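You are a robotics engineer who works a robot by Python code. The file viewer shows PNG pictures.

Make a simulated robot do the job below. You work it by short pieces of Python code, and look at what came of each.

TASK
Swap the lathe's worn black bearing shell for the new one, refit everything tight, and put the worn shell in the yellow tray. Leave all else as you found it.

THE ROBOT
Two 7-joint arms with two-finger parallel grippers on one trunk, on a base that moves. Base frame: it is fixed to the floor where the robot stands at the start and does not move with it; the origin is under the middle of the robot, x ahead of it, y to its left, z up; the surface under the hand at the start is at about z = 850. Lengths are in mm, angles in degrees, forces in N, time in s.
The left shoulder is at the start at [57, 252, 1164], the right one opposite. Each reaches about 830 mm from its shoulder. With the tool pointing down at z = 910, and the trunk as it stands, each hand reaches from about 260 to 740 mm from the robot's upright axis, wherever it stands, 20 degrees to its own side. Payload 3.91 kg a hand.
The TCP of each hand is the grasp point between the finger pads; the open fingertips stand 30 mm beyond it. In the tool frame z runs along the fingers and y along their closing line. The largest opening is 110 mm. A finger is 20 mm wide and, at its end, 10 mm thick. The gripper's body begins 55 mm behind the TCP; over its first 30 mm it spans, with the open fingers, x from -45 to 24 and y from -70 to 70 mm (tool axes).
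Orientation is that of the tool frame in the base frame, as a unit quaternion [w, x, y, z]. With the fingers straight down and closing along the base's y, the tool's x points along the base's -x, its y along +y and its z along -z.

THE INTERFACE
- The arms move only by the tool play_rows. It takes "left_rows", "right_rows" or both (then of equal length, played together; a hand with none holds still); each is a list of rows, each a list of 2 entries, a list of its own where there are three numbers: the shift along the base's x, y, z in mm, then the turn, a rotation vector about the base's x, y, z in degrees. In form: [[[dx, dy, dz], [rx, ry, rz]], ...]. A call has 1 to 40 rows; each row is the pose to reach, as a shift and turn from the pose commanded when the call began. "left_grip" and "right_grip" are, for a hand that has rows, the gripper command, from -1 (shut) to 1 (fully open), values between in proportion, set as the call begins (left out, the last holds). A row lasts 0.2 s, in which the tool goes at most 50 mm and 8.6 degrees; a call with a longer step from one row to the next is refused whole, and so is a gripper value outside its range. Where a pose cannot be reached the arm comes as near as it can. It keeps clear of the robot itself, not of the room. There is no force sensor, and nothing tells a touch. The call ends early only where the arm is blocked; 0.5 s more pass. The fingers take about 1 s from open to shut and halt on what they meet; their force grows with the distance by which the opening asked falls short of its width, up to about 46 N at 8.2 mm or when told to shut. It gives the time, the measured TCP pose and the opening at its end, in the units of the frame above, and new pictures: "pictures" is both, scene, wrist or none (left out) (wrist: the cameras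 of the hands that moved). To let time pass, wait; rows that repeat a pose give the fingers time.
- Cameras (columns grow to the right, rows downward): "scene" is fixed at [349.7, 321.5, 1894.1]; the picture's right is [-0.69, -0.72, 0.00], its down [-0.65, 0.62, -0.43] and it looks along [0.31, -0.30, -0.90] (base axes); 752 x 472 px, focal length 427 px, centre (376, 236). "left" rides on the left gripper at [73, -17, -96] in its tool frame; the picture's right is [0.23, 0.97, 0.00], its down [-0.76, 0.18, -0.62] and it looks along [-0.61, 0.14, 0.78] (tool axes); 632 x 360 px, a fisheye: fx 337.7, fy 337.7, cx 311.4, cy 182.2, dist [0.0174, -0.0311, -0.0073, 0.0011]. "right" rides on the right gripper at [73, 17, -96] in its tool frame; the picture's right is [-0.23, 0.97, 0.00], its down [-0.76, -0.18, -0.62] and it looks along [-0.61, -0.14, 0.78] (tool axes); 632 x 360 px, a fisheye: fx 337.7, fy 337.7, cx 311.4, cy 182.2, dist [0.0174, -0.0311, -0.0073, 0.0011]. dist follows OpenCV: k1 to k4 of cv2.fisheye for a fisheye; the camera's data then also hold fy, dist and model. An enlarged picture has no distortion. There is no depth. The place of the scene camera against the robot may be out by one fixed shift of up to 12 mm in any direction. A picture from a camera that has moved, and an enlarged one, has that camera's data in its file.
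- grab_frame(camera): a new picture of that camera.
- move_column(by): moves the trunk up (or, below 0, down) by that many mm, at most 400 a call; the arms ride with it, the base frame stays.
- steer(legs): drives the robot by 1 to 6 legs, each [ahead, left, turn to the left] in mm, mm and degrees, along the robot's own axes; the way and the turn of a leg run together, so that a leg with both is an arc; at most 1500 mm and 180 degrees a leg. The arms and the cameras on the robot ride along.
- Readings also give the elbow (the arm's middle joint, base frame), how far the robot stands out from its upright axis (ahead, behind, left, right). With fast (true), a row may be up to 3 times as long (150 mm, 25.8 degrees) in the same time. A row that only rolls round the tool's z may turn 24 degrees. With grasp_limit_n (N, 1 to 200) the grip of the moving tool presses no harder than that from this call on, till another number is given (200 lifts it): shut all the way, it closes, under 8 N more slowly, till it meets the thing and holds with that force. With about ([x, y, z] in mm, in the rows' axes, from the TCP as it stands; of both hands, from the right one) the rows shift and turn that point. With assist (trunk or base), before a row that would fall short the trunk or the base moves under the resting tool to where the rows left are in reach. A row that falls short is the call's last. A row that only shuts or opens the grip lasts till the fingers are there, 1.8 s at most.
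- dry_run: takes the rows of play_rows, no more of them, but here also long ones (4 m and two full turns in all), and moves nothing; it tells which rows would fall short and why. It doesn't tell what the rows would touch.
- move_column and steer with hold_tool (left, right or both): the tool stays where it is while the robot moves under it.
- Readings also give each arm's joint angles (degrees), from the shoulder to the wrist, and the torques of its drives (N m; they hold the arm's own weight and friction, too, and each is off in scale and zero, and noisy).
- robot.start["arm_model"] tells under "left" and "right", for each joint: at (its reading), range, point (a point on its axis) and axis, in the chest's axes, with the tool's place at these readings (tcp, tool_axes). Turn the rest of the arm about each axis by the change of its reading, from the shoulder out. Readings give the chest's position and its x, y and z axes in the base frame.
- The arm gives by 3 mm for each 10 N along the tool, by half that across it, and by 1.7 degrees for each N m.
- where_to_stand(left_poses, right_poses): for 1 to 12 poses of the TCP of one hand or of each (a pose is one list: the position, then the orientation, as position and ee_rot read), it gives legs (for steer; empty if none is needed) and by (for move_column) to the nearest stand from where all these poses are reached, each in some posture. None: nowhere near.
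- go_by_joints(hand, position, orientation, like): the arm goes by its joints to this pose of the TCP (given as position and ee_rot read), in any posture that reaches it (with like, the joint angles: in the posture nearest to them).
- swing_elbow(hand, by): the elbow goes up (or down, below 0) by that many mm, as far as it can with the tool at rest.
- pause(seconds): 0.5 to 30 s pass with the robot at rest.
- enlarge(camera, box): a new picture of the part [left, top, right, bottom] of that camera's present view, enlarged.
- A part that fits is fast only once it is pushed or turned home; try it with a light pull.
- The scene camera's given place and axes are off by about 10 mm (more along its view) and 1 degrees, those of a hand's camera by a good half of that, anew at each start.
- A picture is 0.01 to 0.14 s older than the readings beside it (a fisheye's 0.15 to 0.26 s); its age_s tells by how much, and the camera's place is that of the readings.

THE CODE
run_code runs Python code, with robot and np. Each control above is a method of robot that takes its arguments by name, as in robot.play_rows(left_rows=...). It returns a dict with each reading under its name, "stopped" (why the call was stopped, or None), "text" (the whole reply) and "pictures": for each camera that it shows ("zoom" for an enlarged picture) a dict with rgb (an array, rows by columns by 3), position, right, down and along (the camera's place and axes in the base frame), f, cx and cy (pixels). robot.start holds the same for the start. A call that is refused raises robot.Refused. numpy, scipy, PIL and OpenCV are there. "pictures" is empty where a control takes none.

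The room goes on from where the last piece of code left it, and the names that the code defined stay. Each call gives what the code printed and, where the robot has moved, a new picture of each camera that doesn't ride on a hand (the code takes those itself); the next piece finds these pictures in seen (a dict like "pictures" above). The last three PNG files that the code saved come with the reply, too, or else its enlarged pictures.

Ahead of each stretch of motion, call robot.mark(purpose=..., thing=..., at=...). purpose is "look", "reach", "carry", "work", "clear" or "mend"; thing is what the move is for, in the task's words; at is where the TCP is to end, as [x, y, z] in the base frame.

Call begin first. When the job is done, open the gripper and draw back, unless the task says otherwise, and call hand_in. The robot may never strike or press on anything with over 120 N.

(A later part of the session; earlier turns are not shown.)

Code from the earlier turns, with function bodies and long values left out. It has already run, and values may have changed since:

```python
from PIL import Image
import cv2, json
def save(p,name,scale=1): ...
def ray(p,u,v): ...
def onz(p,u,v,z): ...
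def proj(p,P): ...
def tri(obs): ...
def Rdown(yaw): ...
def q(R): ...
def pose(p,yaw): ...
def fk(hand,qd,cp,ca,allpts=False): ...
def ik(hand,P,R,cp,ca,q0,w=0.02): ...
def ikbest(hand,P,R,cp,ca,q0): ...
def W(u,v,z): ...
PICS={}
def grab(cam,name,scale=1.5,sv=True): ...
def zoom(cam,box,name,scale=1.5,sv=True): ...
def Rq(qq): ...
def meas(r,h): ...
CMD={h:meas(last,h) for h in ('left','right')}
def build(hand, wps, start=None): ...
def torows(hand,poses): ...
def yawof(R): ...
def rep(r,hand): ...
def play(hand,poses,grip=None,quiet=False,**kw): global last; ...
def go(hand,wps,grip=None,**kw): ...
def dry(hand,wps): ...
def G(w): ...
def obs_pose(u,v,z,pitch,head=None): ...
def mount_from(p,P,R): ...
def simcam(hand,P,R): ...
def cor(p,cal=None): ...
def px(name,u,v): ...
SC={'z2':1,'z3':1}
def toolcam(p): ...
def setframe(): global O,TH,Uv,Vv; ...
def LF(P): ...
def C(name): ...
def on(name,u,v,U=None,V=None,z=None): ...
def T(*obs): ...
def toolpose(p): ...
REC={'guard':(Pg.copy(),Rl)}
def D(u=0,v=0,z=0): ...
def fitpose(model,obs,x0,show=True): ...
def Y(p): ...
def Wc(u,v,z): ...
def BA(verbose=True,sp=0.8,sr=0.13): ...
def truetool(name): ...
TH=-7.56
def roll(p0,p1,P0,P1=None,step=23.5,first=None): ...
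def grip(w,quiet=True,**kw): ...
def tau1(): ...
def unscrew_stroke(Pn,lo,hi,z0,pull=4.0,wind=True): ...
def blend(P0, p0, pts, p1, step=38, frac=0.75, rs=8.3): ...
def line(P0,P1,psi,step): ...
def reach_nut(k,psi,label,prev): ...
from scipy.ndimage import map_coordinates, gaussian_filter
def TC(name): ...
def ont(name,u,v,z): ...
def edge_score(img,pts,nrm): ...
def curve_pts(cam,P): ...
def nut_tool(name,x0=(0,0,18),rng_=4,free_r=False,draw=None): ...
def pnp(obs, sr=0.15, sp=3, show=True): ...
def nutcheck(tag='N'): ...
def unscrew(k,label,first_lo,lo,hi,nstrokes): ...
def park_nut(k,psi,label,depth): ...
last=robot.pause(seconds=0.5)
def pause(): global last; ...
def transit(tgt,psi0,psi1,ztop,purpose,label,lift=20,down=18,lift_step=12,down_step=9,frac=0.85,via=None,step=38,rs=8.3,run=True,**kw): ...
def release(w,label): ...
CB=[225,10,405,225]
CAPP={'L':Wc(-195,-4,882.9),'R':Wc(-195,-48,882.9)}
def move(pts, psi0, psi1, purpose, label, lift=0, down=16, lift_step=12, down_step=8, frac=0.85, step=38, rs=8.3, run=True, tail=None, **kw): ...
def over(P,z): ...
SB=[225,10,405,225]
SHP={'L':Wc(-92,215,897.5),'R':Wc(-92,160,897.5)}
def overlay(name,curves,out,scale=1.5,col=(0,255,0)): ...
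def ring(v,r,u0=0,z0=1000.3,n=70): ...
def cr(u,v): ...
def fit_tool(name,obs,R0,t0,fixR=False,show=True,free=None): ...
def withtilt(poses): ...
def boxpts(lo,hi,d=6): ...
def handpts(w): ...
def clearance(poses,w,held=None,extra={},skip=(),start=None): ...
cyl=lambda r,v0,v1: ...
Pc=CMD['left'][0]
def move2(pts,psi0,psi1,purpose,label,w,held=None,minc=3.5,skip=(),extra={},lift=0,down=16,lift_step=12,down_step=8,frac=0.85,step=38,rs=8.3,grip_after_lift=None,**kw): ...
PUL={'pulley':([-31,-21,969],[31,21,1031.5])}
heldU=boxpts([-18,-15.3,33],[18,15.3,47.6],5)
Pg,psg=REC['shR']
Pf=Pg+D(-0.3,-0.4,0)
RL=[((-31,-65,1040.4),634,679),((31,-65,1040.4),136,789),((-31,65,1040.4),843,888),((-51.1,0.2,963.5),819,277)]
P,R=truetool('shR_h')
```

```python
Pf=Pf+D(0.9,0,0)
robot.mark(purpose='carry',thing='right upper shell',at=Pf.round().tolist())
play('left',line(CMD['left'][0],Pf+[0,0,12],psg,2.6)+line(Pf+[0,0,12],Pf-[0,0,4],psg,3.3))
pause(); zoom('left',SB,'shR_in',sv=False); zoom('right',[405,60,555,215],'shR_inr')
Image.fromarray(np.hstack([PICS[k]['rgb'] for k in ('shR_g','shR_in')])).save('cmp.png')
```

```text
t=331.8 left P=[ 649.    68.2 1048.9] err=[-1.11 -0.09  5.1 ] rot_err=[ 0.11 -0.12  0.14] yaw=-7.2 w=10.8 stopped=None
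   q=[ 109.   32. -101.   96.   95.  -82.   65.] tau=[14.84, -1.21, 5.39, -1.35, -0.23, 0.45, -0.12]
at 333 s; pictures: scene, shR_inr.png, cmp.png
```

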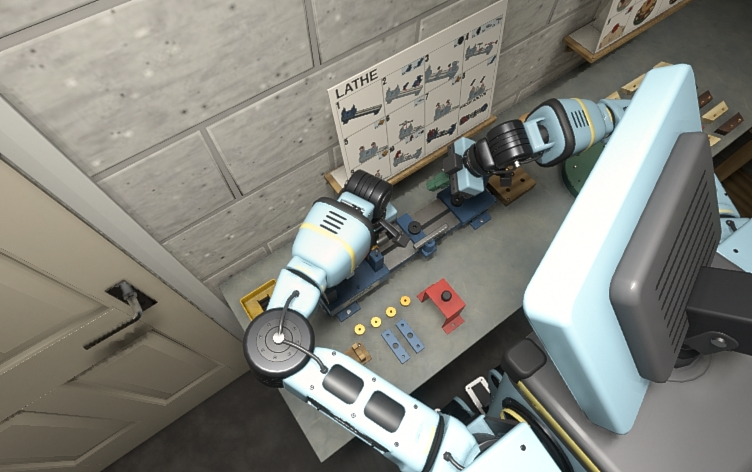

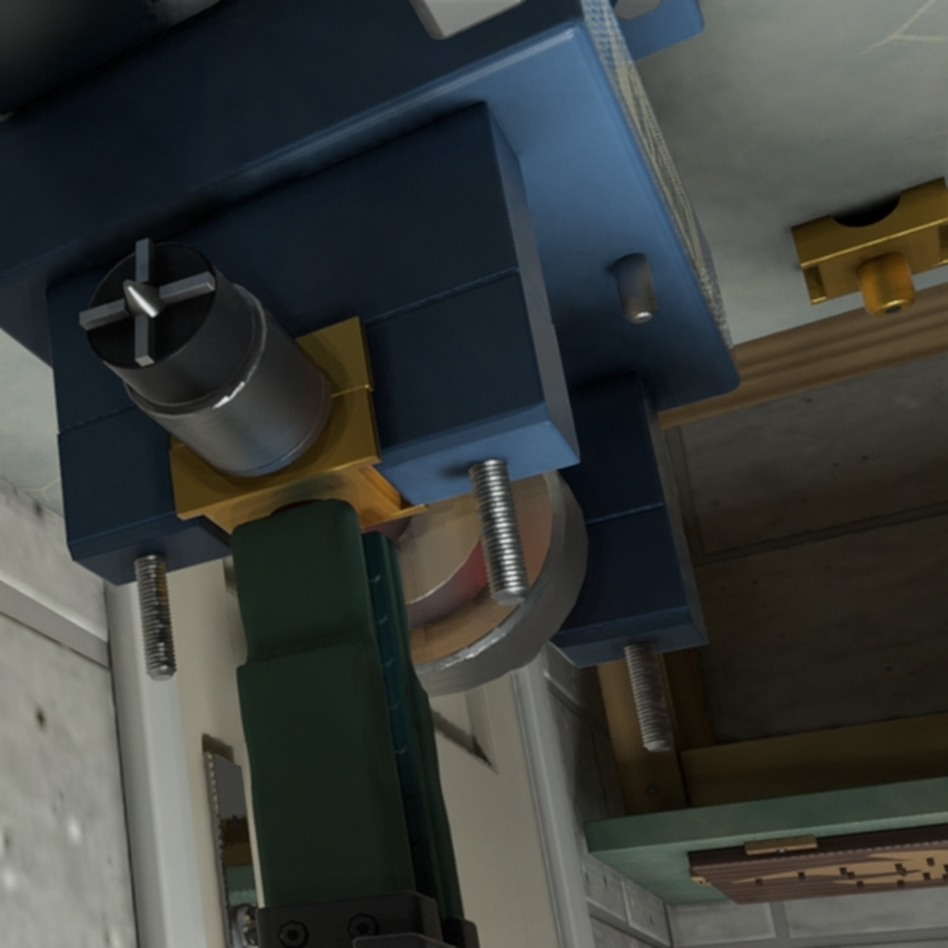

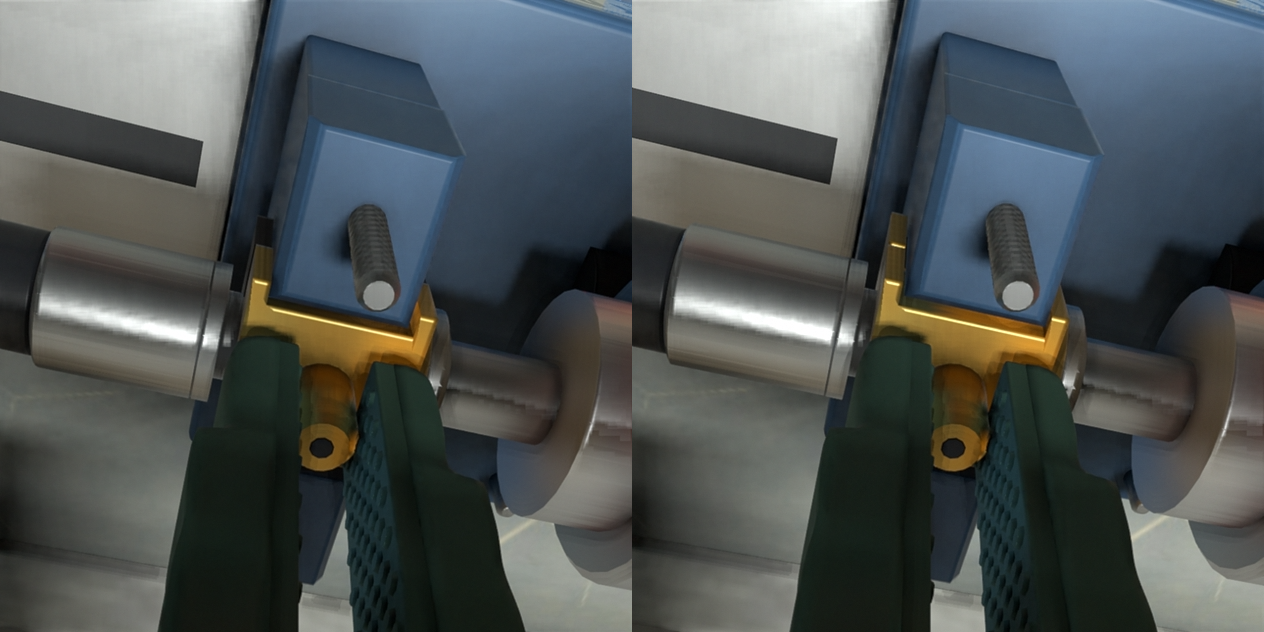

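```python
def ease_release(Pf,psi,w,label):
    robot.mark(purpose='clear',thing=label,at=(Pf+[0,0,25]).round().tolist())
    play('left',[(Pf,Y(psi))],quiet=True); grip(w)
ease_release(Pf,psg,28,'right upper shell')
Pc=CMD['left'][0]
ok=move2([over(Pc,1098),Wc(-50,110,1098),Wc(-88,200,1010),over(SHP['L'],960),SHP['L']+[0,0,0.5]],psg,0,'reach','left upper shell',28,lift=20,down=22,extra=PUL)
pause(); zoom('left',SB,'shL_re',sv=False)
def blob(name,guess,rad=16):
    # centre of the dark oil hole near guess (native pixels)
    im=PICS[name]['rgb'].astype(float); g=gaussian_filter(im[...,0],6); x0,y0=guess
    sub=g[y0-rad*2:y0+rad*2,x0-rad*2:x0+rad*2]-gaussian_filter(im[...,0],14)[y0-rad*2:y0+rad*2,x0-rad*2:x0+rad*2]
    j,i=np.unravel_index(sub.argmin(),sub.shape); return x0-rad*2+i,y0-rad*2+j,round(float(sub.min()),1)
b0=blob('shL_g',(323,441)); b1=blob('shL_re',(323,441)); print(b0,b1)
Image.fromarray(np.hstack([PICS[k]['rgb'] for k in ('shL_g','shL_rel','shL_re')])).save('cmp0.png')
if ok and abs(b0[0]-b1[0])<12 and abs(b0[1]-b1[1])<12 and b1[2]<-10:
    play('left',[CMD['left']],grip=-1)
    Pg,psg=REC['shL']; Pf=Pg+D(0,-0.3,0)
    if 7<last['left_grip_width']<13:
        move2([over(SHP['L'],975),Wc(-50,140,1105),over(Pf,1112),Pf+[0,0,18]],0,psg,'carry','left upper shell',11,held=heldU,lift=14,lift_step=7,down=28,down_step=8,extra=PUL)
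        pause(); zoom('left',SB,'shL_h'); zoom('right',[440,130,540,230],'shL_hr')
```

```text
t=338.0 left P=[596.4 359.2 898.2] err=[0.46 1.36 0.4 ] rot_err=[ 0.    0.   -0.12] yaw=-7.7 w=27.7 stopped=None
   q=[  97.   73. -112.  107.   80.  -65.   38.] tau=[11.31, 0.17, 6.43, -0.14, -0.08, 0.1, 0.01]
(np.int64(324), np.int64(441), -27.5) (np.int64(323), np.int64(438), -43.7)
t=339.0 left P=[596.8 358.9 898. ] err=[0.86 1.06 0.2 ] rot_err=[ 0.    0.   -0.12] yaw=-7.7 w=10.8 stopped=None
   q=[  97.   73. -112.  107.   80.  -65.   38.] tau=[11.74, 1.29, 6.53, 0.2, 0.0, -0.13, -0.03]
t=342.7 left P=[ 665.3  197.4 1065. ] err=[-1.83  0.13 -0.8 ] rot_err=[ 0.11 -0.12  0.15] yaw=-7.1 w=10.8 stopped=None
   q=[ 111.   50. -101.  100.   95.  -86.   52.] tau=[17.79, -0.66, 7.91, -0.77, -0.15, 0.05, 0.02]
at 343 s; pictures: scene, cmp0.png, shL_h.png, shL_hr.png
```

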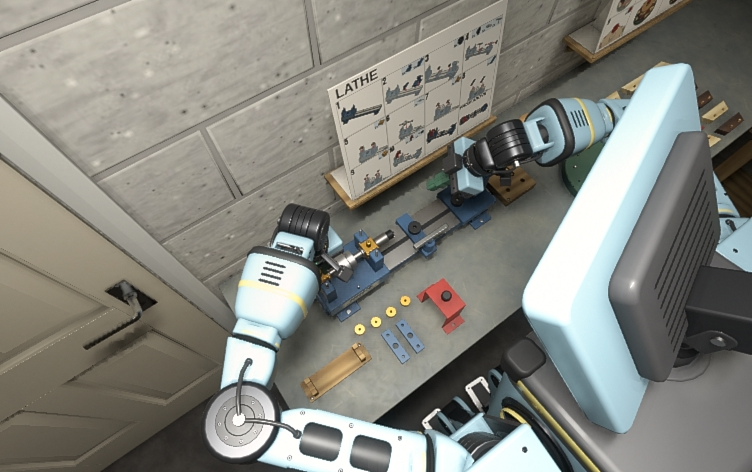

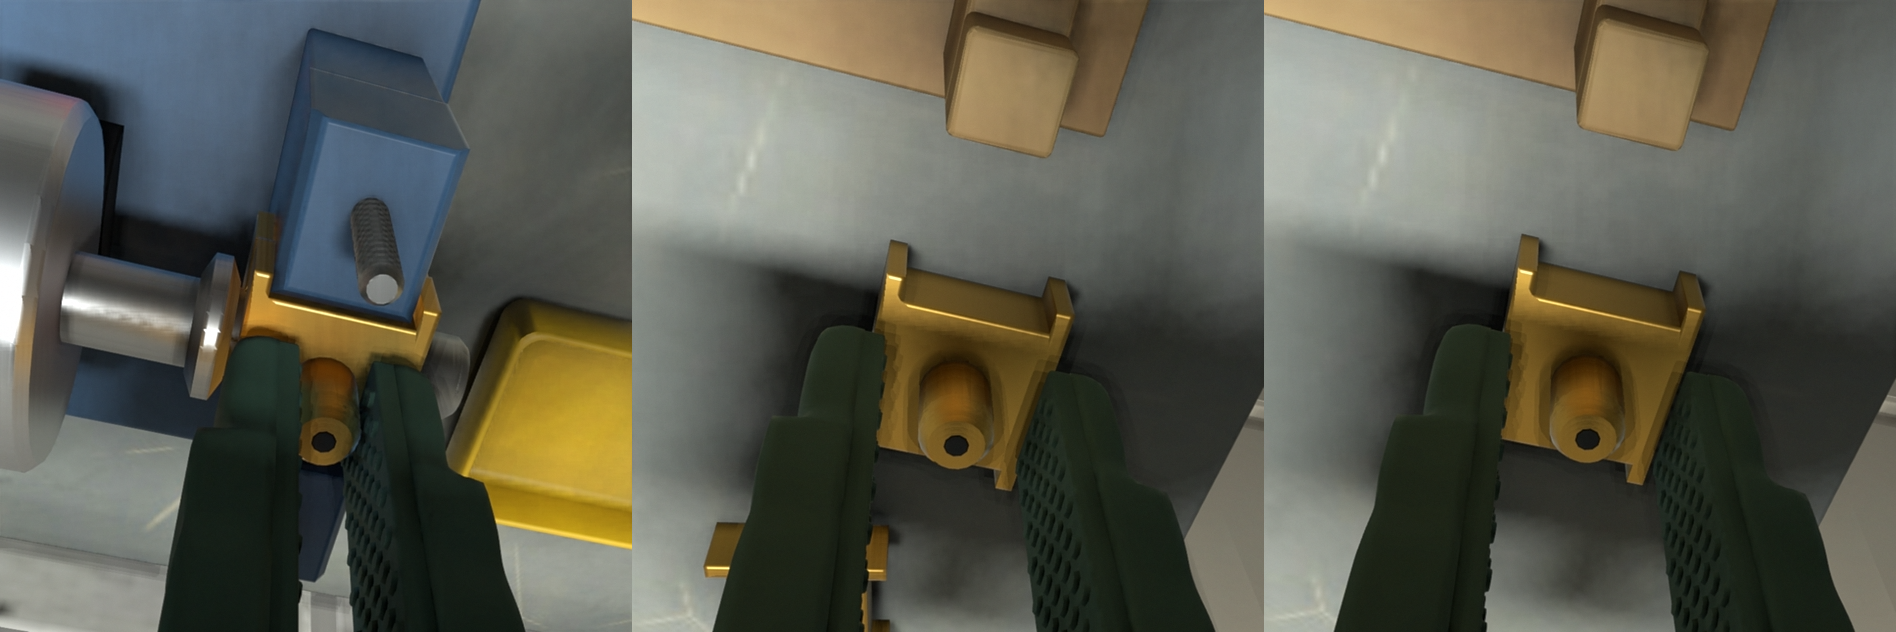

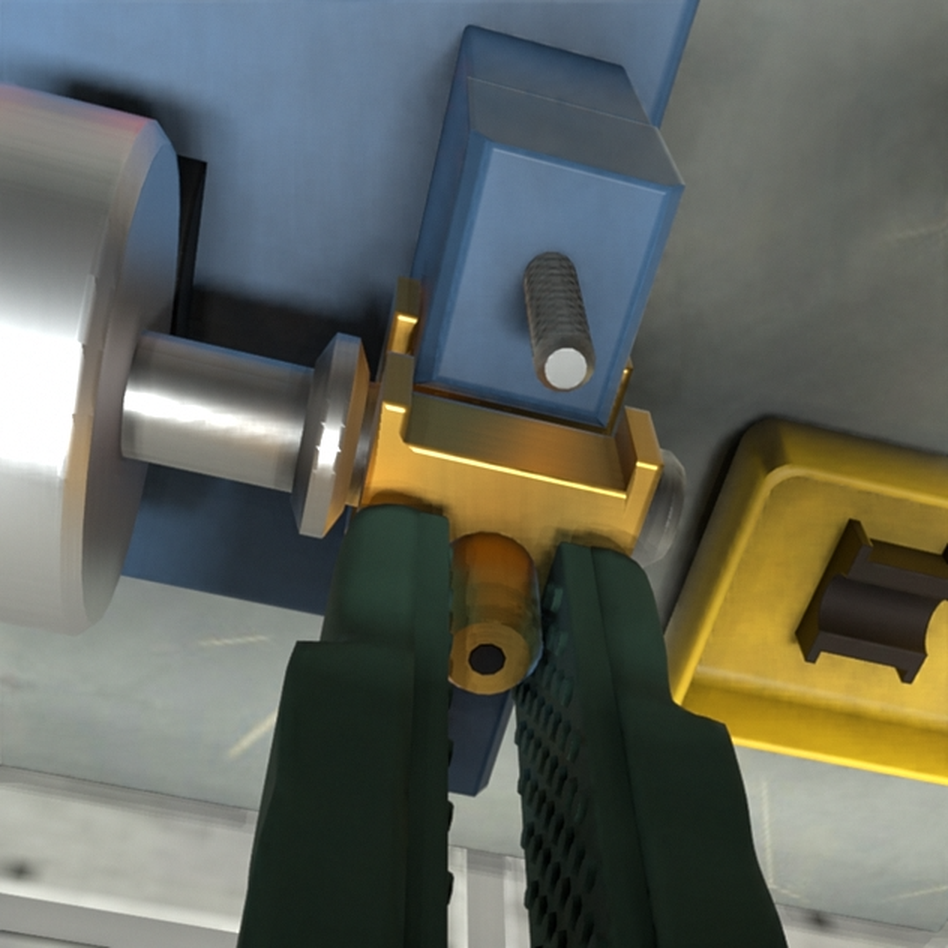

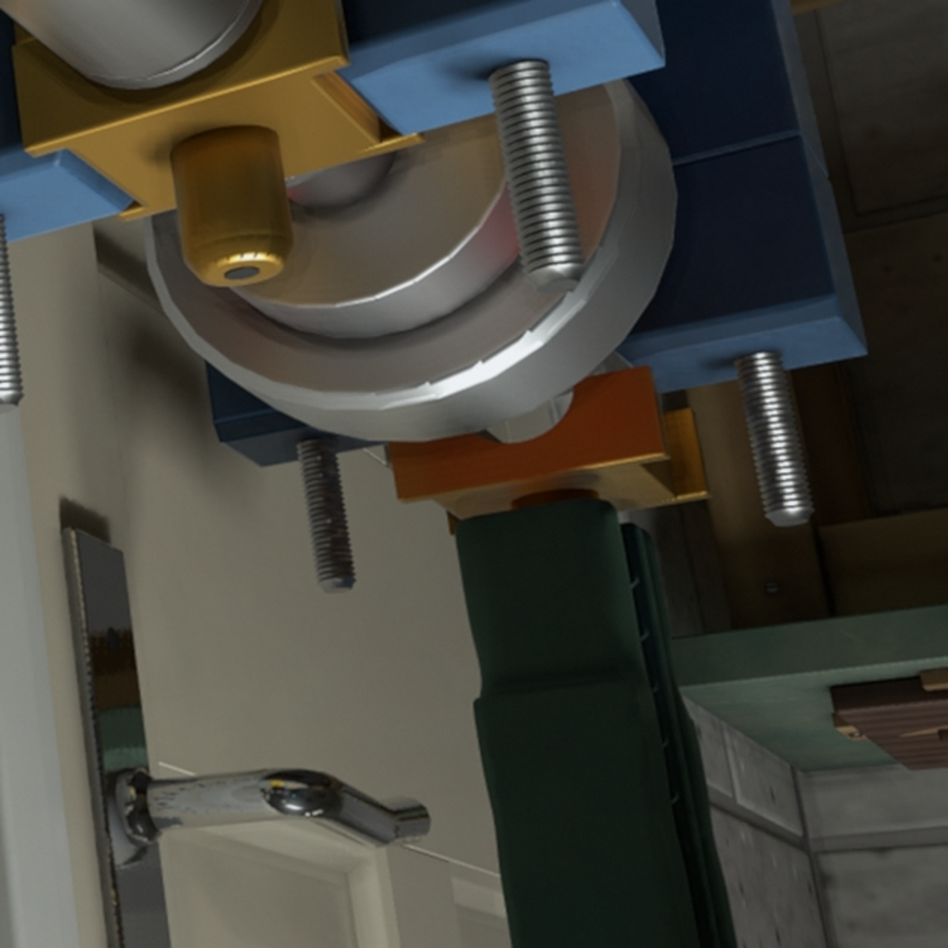

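```python
pnp([('shL_hr',(-31,-65,1040.4),556,286),('shL_hr',(-31,65,1040.4),791,521),('shL_hr',(31,65,1040.4),338,587),('shL_hr',(-42.4,53.3,986),799,131)])
up=np.array([on('shL_hr',u,v,V=49.8) for u,v in [(650,366),(386,444),(397,501),(668,457)]]); print(up,up.mean(0))
pnp([('shL_h',(-31,65,1040.4),566,368),('shL_h',(-42.4,53.3,951),469,25),('shL_h',(-42.4,76.7,951),624,65),('shL_h',(-42.4,53.3,986),468,77),('shL_h',(-42.4,76.7,986),654,126)])
P,R=truetool('shL_h'); print('now',LF(P),yawof(R)-TH,R.as_matrix()[:2,2]*57.3)
zt_=up[2:,2].mean(); print([on('shL_h',u,v,z=zt_) for u,v in [(383,406),(663,465)]],on('shL_h',486,658,z=zt_+15.8),'lower',on('shL_h',397,317,z=1000.6))
```

```text
res [ 0.3 -0.5  1.2 -0.9 -0.8  0.7 -0.8  1. ] e [-0.08 -0.43 -0.84 -0.33 -0.14  0.02]
[[ -19.72   49.8  1017.69]
 [  16.68   49.8  1022.04]
 [  16.39   49.8  1031.5 ]
 [ -19.78   49.8  1031.84]] [  -1.61   49.8  1025.77]
res [-0.1 -0.9 -2.2 -1.4  1.   0.9  0.2  0.5  0.4  0.9] e [ 0.79 -0.98  1.06 -0.09 -0.02  0.04]
now [  -0.7    64.74 1064.9 ] 0.2381673602202099 [0.09 0.09]
[array([ -19.41,   49.47, 1031.67]), array([ -19.9 ,   79.58, 1031.67])] [  -2.     64.51 1047.47] lower [ -17.56   50.34 1000.6 ]
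at 343 s; pictures: none, as the robot has not moved
```

```python
Pf=Pf+D(1.4,0.5,0)
robot.mark(purpose='carry',thing='left upper shell',at=Pf.round().tolist())
play('left',line(CMD['left'][0],Pf+[0,0,14],psg,2.3)+line(Pf+[0,0,14],Pf-[0,0,4],psg,3.1))
pause(); zoom('left',SB,'shL_in',sv=False); zoom('right',[440,130,540,230],'shL_inr')
Image.fromarray(np.hstack([PICS[k]['rgb'] for k in ('shL_g','shL_in')])).save('cmp.png')
```

```text
t=345.0 left P=[ 668.   197.2 1047.5] err=[-0.58 -0.38  3.7 ] rot_err=[ 0.11 -0.12  0.15] yaw=-7.1 w=10.8 stopped=None
   q=[ 109.   50. -101.   99.   94.  -84.   51.] tau=[13.29, -2.08, 5.0, -1.17, -0.17, 0.23, -0.07]
at 346 s; pictures: scene, shL_inr.png, cmp.png
```

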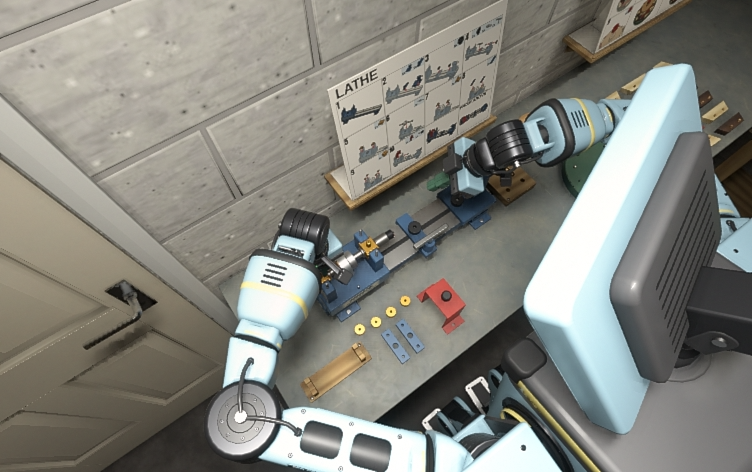

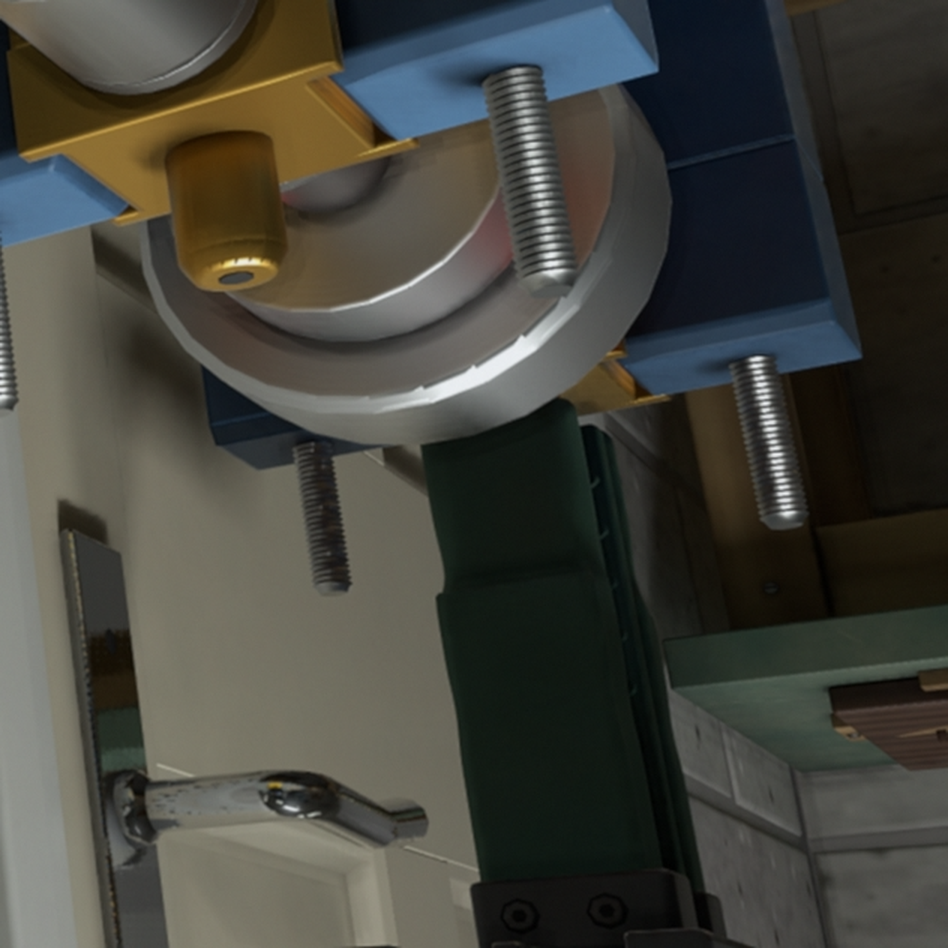

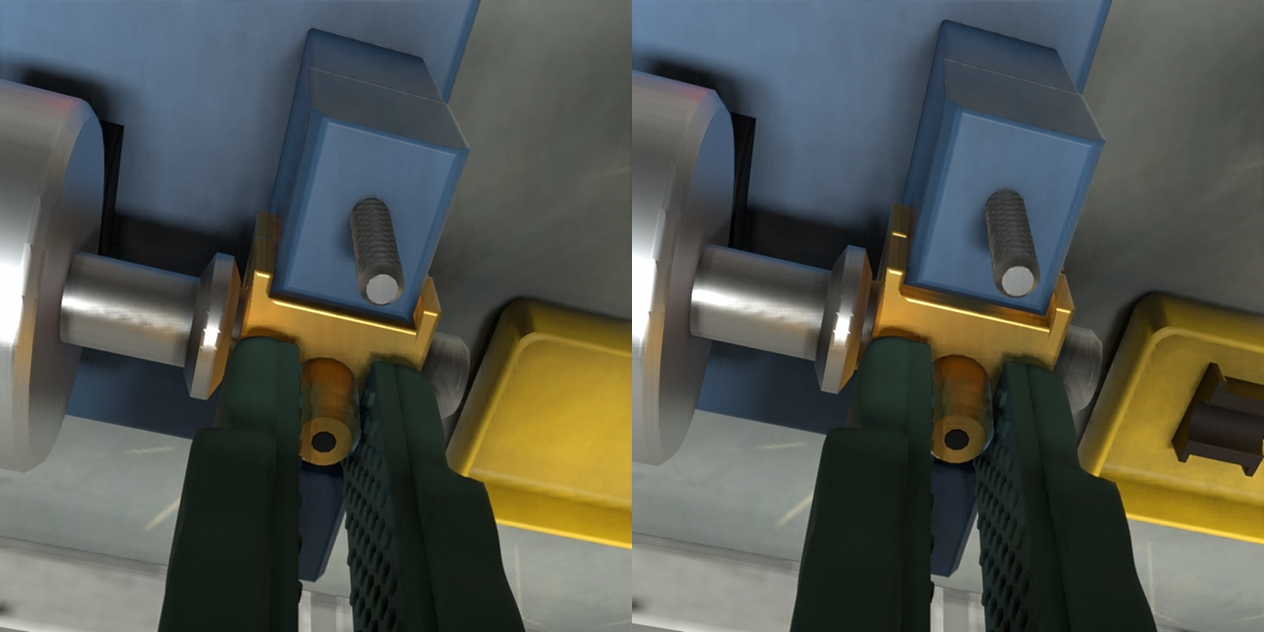

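```python
ease_release(Pf,psg,35,'left upper shell')
Pc=CMD['left'][0]
heldC=boxpts([-42.5,-11.8,21.5],[42.5,11.8,33],5)
CUP={'cupL':([-6,59,1013],[6,71,1031]),'cupR':([-6,-71,1013],[6,-59,1031]),**PUL}
def fetch_cap(s,label,via):
    global Pf,psg
    Pc=CMD['left'][0]
    ok=move2([over(Pc,1098),via,over(CAPP[s],975),CAPP[s]+[0,0,0.6]],0.3,0,'reach',label,35,lift=20,down=18,extra=CUP)
    pause(); zoom('left',CB,f'cap{s}_re',sv=False)
    a=PICS[f'cap{s}_rel']['rgb'][100:330,280:520].astype(np.float32).mean(2); b=PICS[f'cap{s}_re']['rgb'][70:360,250:550].astype(np.float32).mean(2)
    m=cv2.matchTemplate(b,a,cv2.TM_CCOEFF_NORMED); j,i=np.unravel_index(m.argmax(),m.shape); print('shift px',i-30,j-30,m.max())
    if not(ok and abs(i-30)<14 and abs(j-30)<14 and m.max()>0.8): return False
    play('left',[CMD['left']],grip=-1)
    if not 19<last['left_grip_width']<25: return False
    Pg,psg=REC['cap'+s]; Pf=Pg.copy()
    move2([over(CAPP[s],975),via,over(Pf,1104),Pf+[0,0,29]],0,psg,'carry',label,24,held=heldC,lift=12,lift_step=6,down=14,down_step=5,extra=CUP)
    pause(); zoom('left',CB,f'cap{s}_h'); return True
if fetch_cap('L','left bearing cap',Wc(-110,42,1102)): zoom('right',[440,130,540,230],'capL_hr')
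```

```text
t=350.7 left P=[465.9 153.8 882.8] err=[ 0.88 -0.49 -0.5 ] rot_err=[ 0.11 -0.12 -0.12] yaw=-7.7 w=34.5 stopped=None
   q=[  91.   49. -115.  131.   62.  -71.   90.] tau=[13.41, 1.16, 5.12, 2.03, -0.12, -0.03, -0.02]
shift px 0 0 0.99742746
t=351.8 left P=[465.9 153.8 883. ] err=[ 0.88 -0.49 -0.3 ] rot_err=[ 0.11 -0.12 -0.12] yaw=-7.7 w=23.6 stopped=None
   q=[  91.   49. -115.  131.   62.  -71.   90.] tau=[12.79, 1.46, 5.16, 2.36, -0.2, -0.05, 0.06]
t=355.6 left P=[ 667.5  197.5 1075.5] err=[ 0.03 -0.03 -1.6 ] rot_err=[-0.01 -0.11  0.04] yaw=-7.2 w=23.6 stopped=None
   q=[ 113.   50. -100.  100.   96.  -87.   51.] tau=[17.48, -0.87, 8.01, -1.46, -0.1, 0.06, -0.06]
at 356 s; pictures: scene, capL_h.png, capL_hr.png
```

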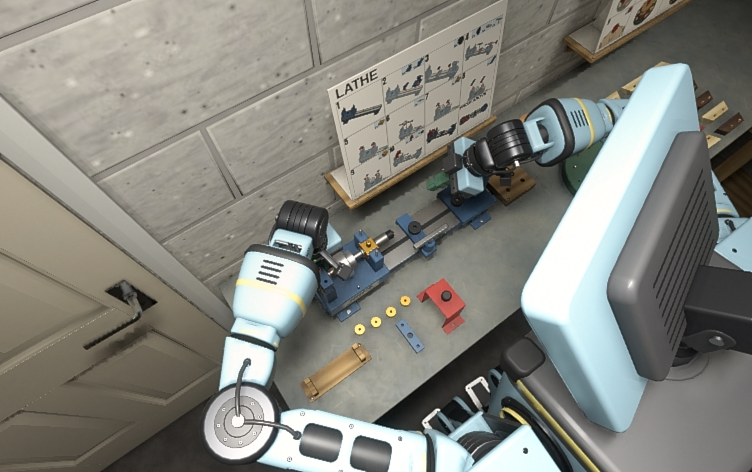

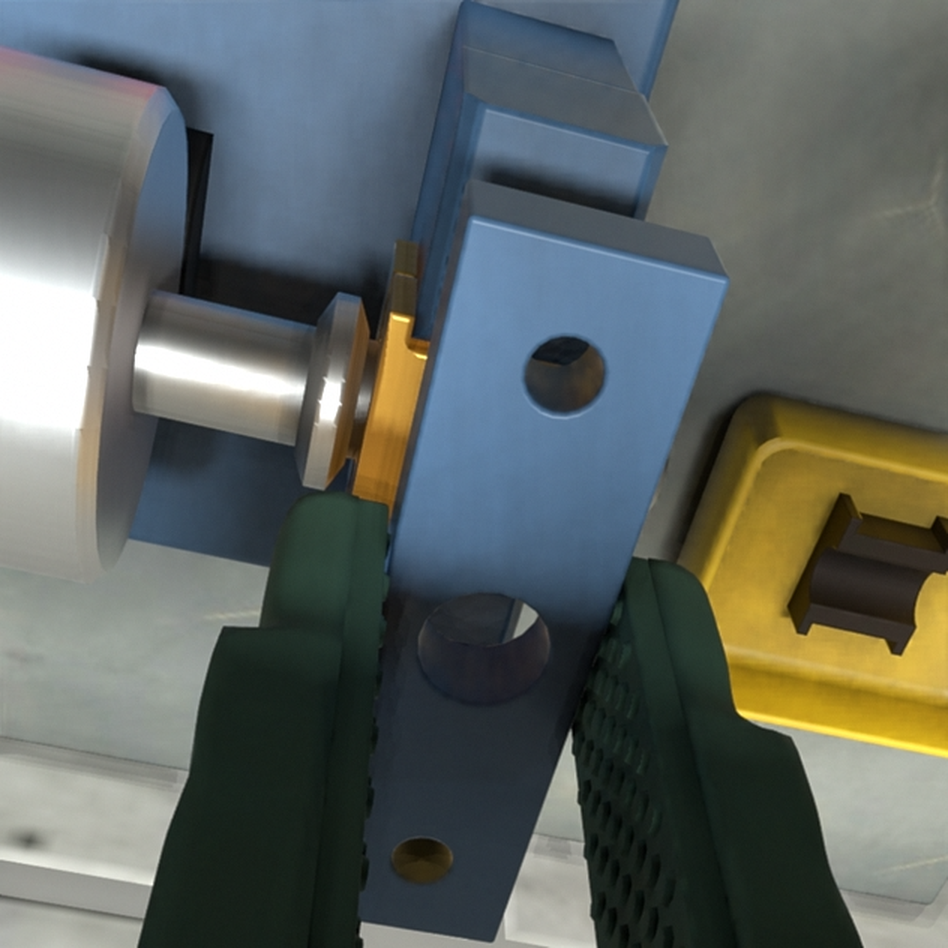

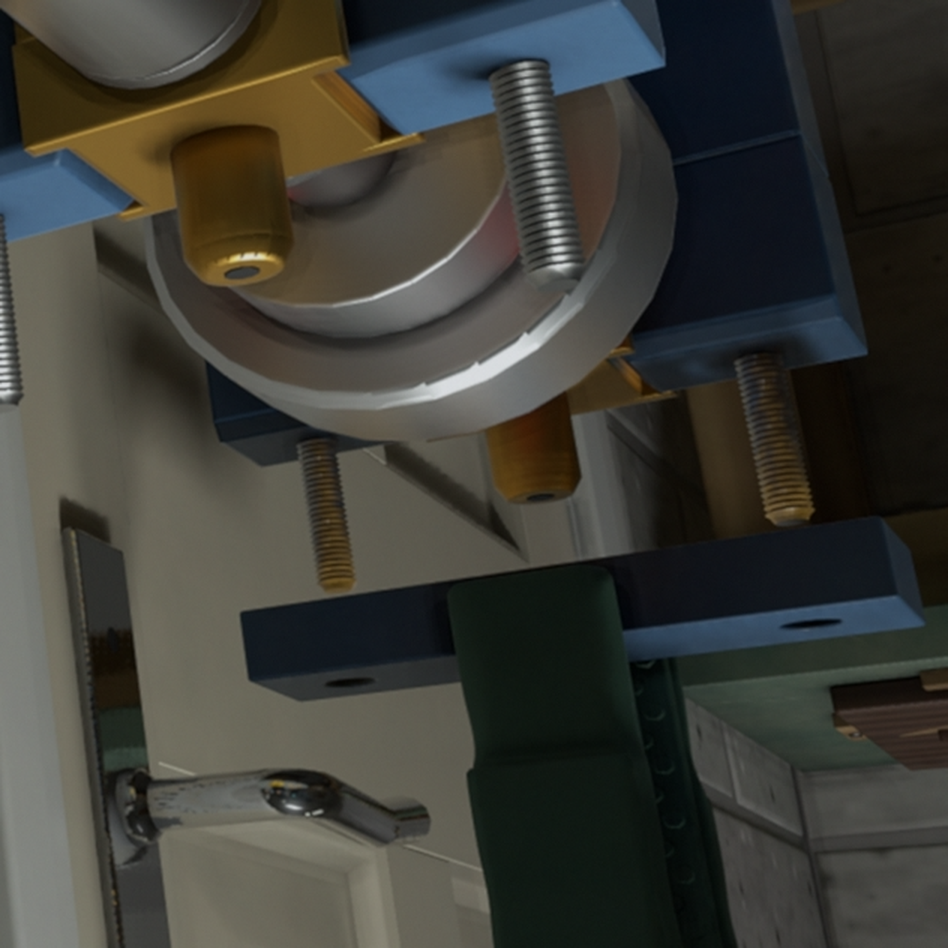

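```python
pnp([('capL_hr',(-31,-65,1040.4),556,286),('capL_hr',(-31,65,1040.4),791,521),('capL_hr',(31,65,1040.4),338,587),('capL_hr',(-42.4,53.3,986),799,131)],show=False)
h=np.array([on('capL_hr',u,v,V=65) for u,v in [(811,623),(349,682)]]); print('holes',h,'studs',on('capL_hr',791,521,V=65),on('capL_hr',338,587,V=65))
pnp([('capL_h',(-42.4,53.3,951),464,-1),('capL_h',(-42.4,76.7,951),613,39),('capL_h',(-42.4,53.3,986),464,47),('capL_h',(-42.4,76.7,986),640,94),('capL_h',(-17.7,49.9,1014.8),391,315)],sp=1.5)
zt_=h[:,2].mean(); print([on('capL_h',u,v,z=zt_) for u,v in [(565,376),(422,861),(471,218),(729,279)]])
SC['capL_up']=1; save(PICS['capL_up'],'a.png',1.5)
```

```text
holes [[ -30.63   65.   1055.93]
 [  31.31   65.   1056.19]] studs [ -30.75   65.   1040.58] [  30.86   65.   1040.29]
res [-1.3 -0.   1.5  1.  -0.   0.1  0.9  0.3 -0.9 -1.3] e [ 0.29  0.42 -0.38 -0.12  0.02  0.14]
[array([ -30.53,   65.13, 1056.06]), array([  30.92,   65.34, 1056.06]), array([ -42.06,   53.45, 1056.06]), array([ -42.28,   76.63, 1056.06])]
at 356 s; pictures: a.png
```

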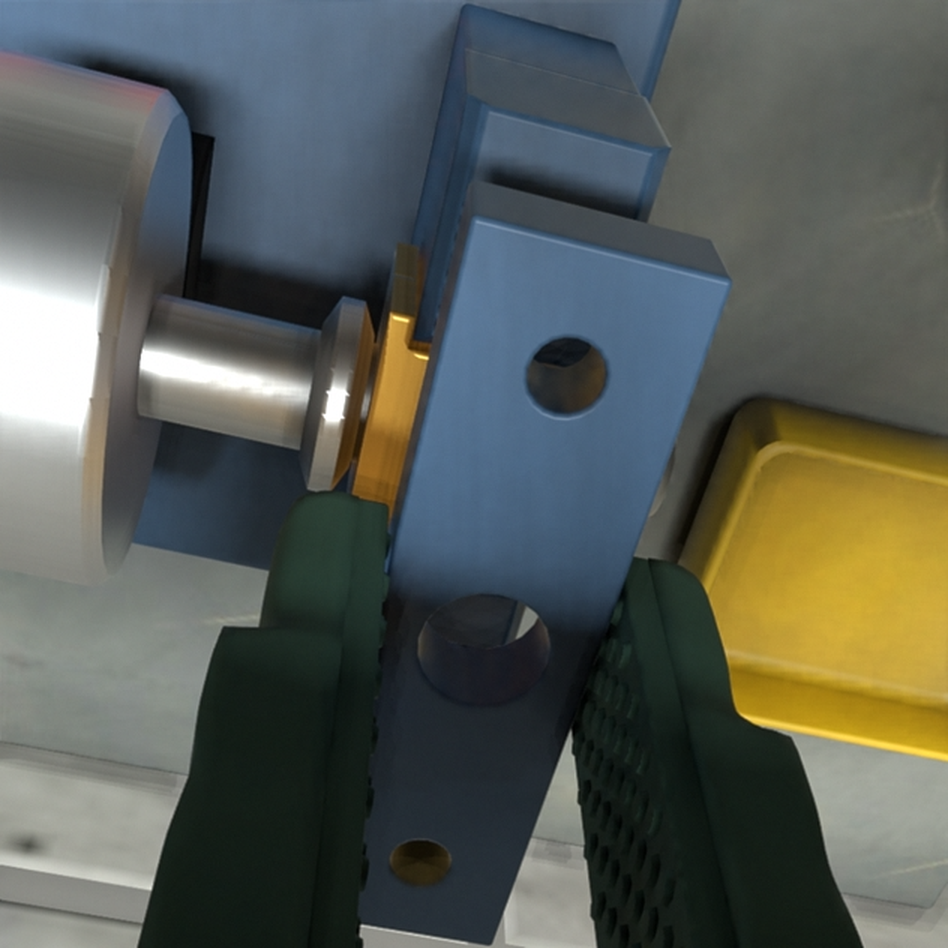

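```python
def seat_cap(s,label,du,dv):
    global Pf
    Pf=Pf+D(du,dv,0); robot.mark(purpose='carry',thing=label,at=Pf.round().tolist()); t0=tau1()
    play('left',line(CMD['left'][0],Pf+[0,0,18],psg,2.8))
    if tau1()<t0-3.5 or last['left_position'][2]-CMD['left'][0][2]>3.5: print('caught'); return False
    play('left',line(Pf+[0,0,18],Pf-[0,0,4],psg,3.8)); pause(); zoom('left',CB,f'cap{s}_in',sv=False)
    e=last['left_position'][2]-Pf[2]; print('height vs removal',e); return abs(e)<2
if seat_cap('L','left bearing cap',-0.2,-0.2):
    zoom('right',[440,130,540,230],'capL_inr')
    ease_release(Pf,psg,35,'left bearing cap')
    CUP['capL']=([-43,53,1013],[43,77,1026.5])
    if fetch_cap('R','right bearing cap',Wc(-110,-52,1102)): zoom('right',[415,120,525,230],'capR_hr')
```

```text
t=357.3 left P=[ 666.7  197.4 1065.1] err=[-0.54  0.04 -1.  ] rot_err=[-0.01 -0.11  0.04] yaw=-7.2 w=23.6 stopped=None
   q=[ 111.   50. -101.  100.   95.  -86.   52.] tau=[17.74, -1.36, 8.13, -1.18, 0.03, 0.02, -0.07]
t=359.0 left P=[ 666.9  197.6 1046. ] err=[-0.34  0.24  1.9 ] rot_err=[-0.01 -0.23  0.04] yaw=-7.2 w=23.6 stopped=None
   q=[ 110.   50. -102.  100.   94.  -83.   51.] tau=[14.69, -0.79, 5.55, -0.77, 0.17, -0.22, 0.06]
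height vs removal -2.099999999999909
at 359 s; pictures: scene, 477_zoom.png
```

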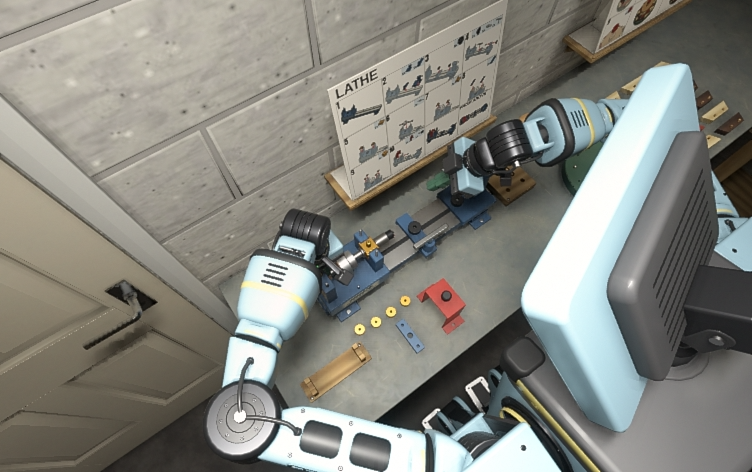

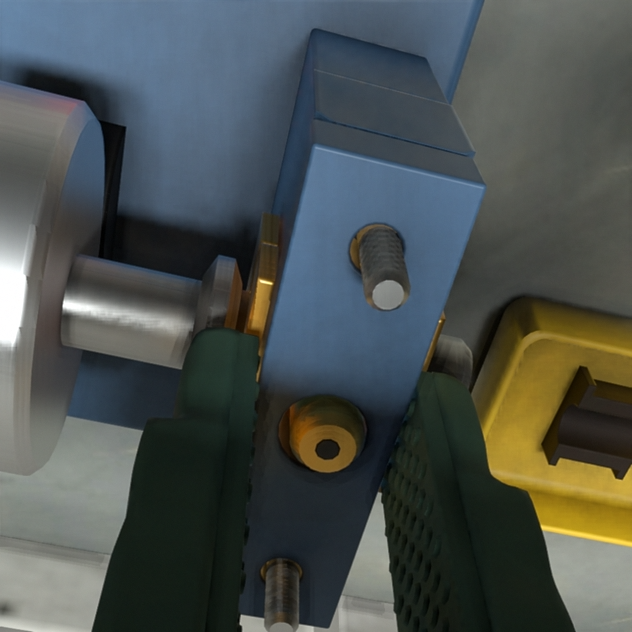

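```python
ease_release(Pf-[0,0,0.7],psg,35,'left bearing cap')
CUP['capL']=([-43,53,1013],[43,77,1026.5])
if fetch_cap('R','right bearing cap',Wc(-110,-52,1102)): zoom('right',[415,120,525,230],'capR_hr')
```

```text
t=364.4 left P=[457.3 109.9 882.6] err=[-1.93 -0.77 -0.7 ] rot_err=[-0.12 -0.11  0.34] yaw=-7.2 w=34.5 stopped=None
   q=[  93.   39. -116.  129.   63.  -71.   98.] tau=[14.22, 0.41, 6.27, 1.98, -0.13, 0.03, 0.04]
shift px 10 6 0.9917484
t=365.5 left P=[457.5 110.  883. ] err=[-1.73 -0.67 -0.3 ] rot_err=[ 0.11 -0.12 -0.01] yaw=-7.6 w=23.7 stopped=None
   q=[  93.   39. -116.  129.   63.  -71.   98.] tau=[13.48, 0.43, 6.04, 2.14, -0.08, 0.0, -0.02]
t=369.0 left P=[ 650.6   67.6 1077. ] err=[ 0.22 -1.16 -0.1 ] rot_err=[-0.01 -0.11 -0.21] yaw=-7.6 w=23.7 stopped=None
   q=[112.  32. -99.  96.  98. -85.  64.] tau=[20.78, 0.44, 8.23, -1.5, -0.09, 0.03, 0.04]
at 370 s; pictures: scene, capR_h.png, capR_hr.png
```

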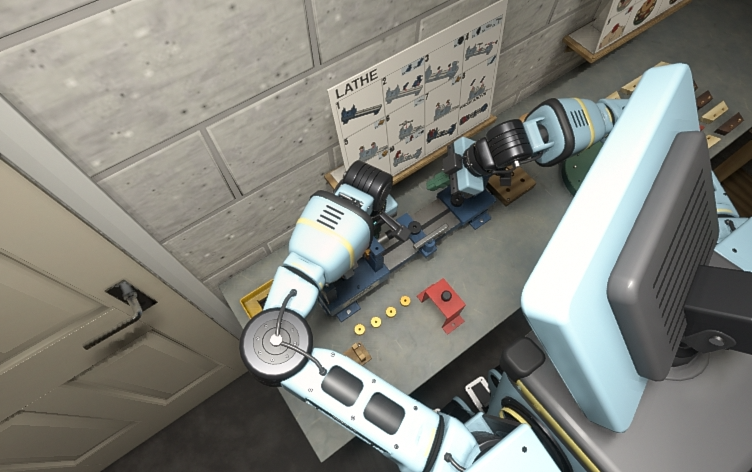

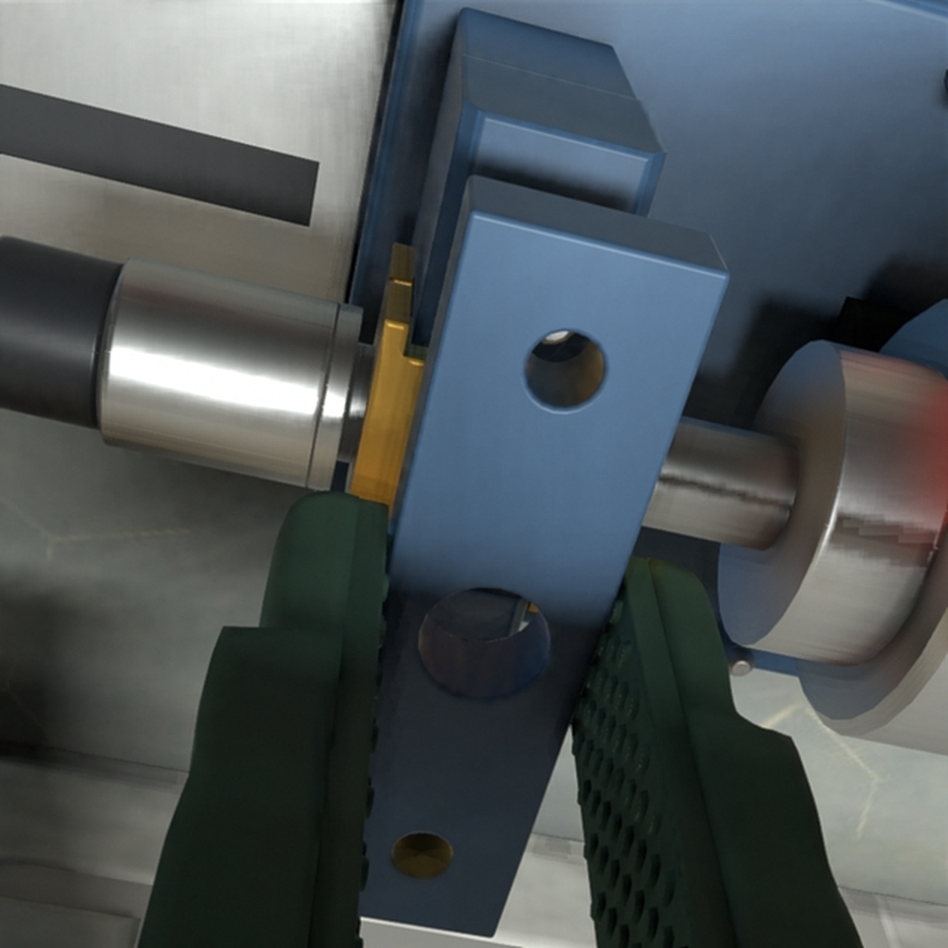

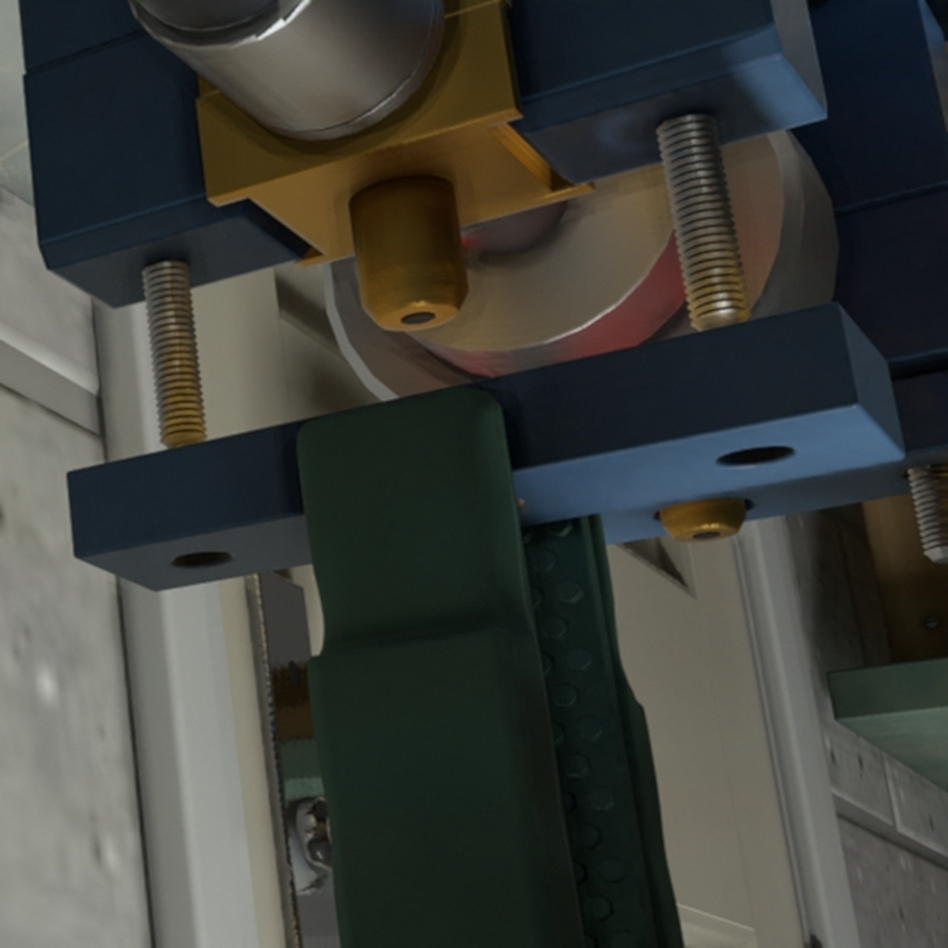

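```python
pnp([('capR_hr',(0,-65,1030.55),418,318),('capR_hr',(0,65,1030.6),706,535),('capR_hr',(-31,-65,1013),687,121),('capR_hr',(31,-65,1013),166,267)],show=True)
h=np.array([on('capR_hr',u,v,V=-65) for u,v in [(756,456),(202,560)]]); print('holes',h,'studs',on('capR_hr',719,315,V=-65),on('capR_hr',183,440,V=-65))
pnp([('capR_h',(-42.4,-76.7,951),464,7),('capR_h',(-42.4,-53.3,951),612,45),('capR_h',(-42.4,-76.7,986),462,54),('capR_h',(-42.4,-53.3,986),638,100),('capR_h',(51.1,0,963.5),740,667),('capR_h',(-17.7,-80.1,1014.8),387,322)],sp=1.5)
zt_=h[:,2].mean(); print([on('capR_h',u,v,z=zt_) for u,v in [(566,370),(422,855),(471,211),(729,273)]])
```

```text
res [ 3.8  5.3  0.1  1.6 -3.  -1.5 -0.1 -2.5] e [-2.9  -1.5  -2.52 -0.18  0.01  0.08]
holes [[ -32.04  -65.   1054.78]
 [  30.59  -65.   1054.92]] studs [ -31.01  -65.   1037.64] [  31.34  -65.   1038.24]
res [-2.3 -0.9  0.7  0.9 -0.2  0.4  0.1  0.6  0.2  0.4  0.6 -1.9] e [ 0.93 -0.46  0.12 -0.08 -0.03  0.03]
[array([ -31.4 ,  -64.47, 1054.85]), array([  30.67,  -64.58, 1054.85]), array([ -43.12,  -76.37, 1054.85]), array([ -43.22,  -52.88, 1054.85])]
at 370 s; pictures: none, as the robot has not moved
```

```python
seat_cap('R','right bearing cap',0.7,-0.4); zoom('right',[405,60,555,215],'capR_inr'); save(PICS['capR_in'],'a.png')
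```

```text
t=370.8 left P=[ 651.7   67.8 1066.8] err=[ 0.68 -0.47  0.7 ] rot_err=[-0.01 -0.11 -0.21] yaw=-7.6 w=23.7 stopped=None
   q=[ 111.   32. -100.   96.   97.  -84.   64.] tau=[19.39, -0.47, 7.83, -1.48, -0.11, 0.12, -0.08]
t=372.3 left P=[ 650.6   68.7 1048. ] err=[-0.42  0.43  3.9 ] rot_err=[ 0.11 -0.12 -0.21] yaw=-7.6 w=23.7 stopped=None
   q=[ 109.   32. -101.   96.   95.  -82.   64.] tau=[14.7, -1.1, 5.7, -1.28, -0.01, 0.32, -0.09]
height vs removal -0.09999999999990905
at 373 s; pictures: scene, capR_inr.png, a.png
```

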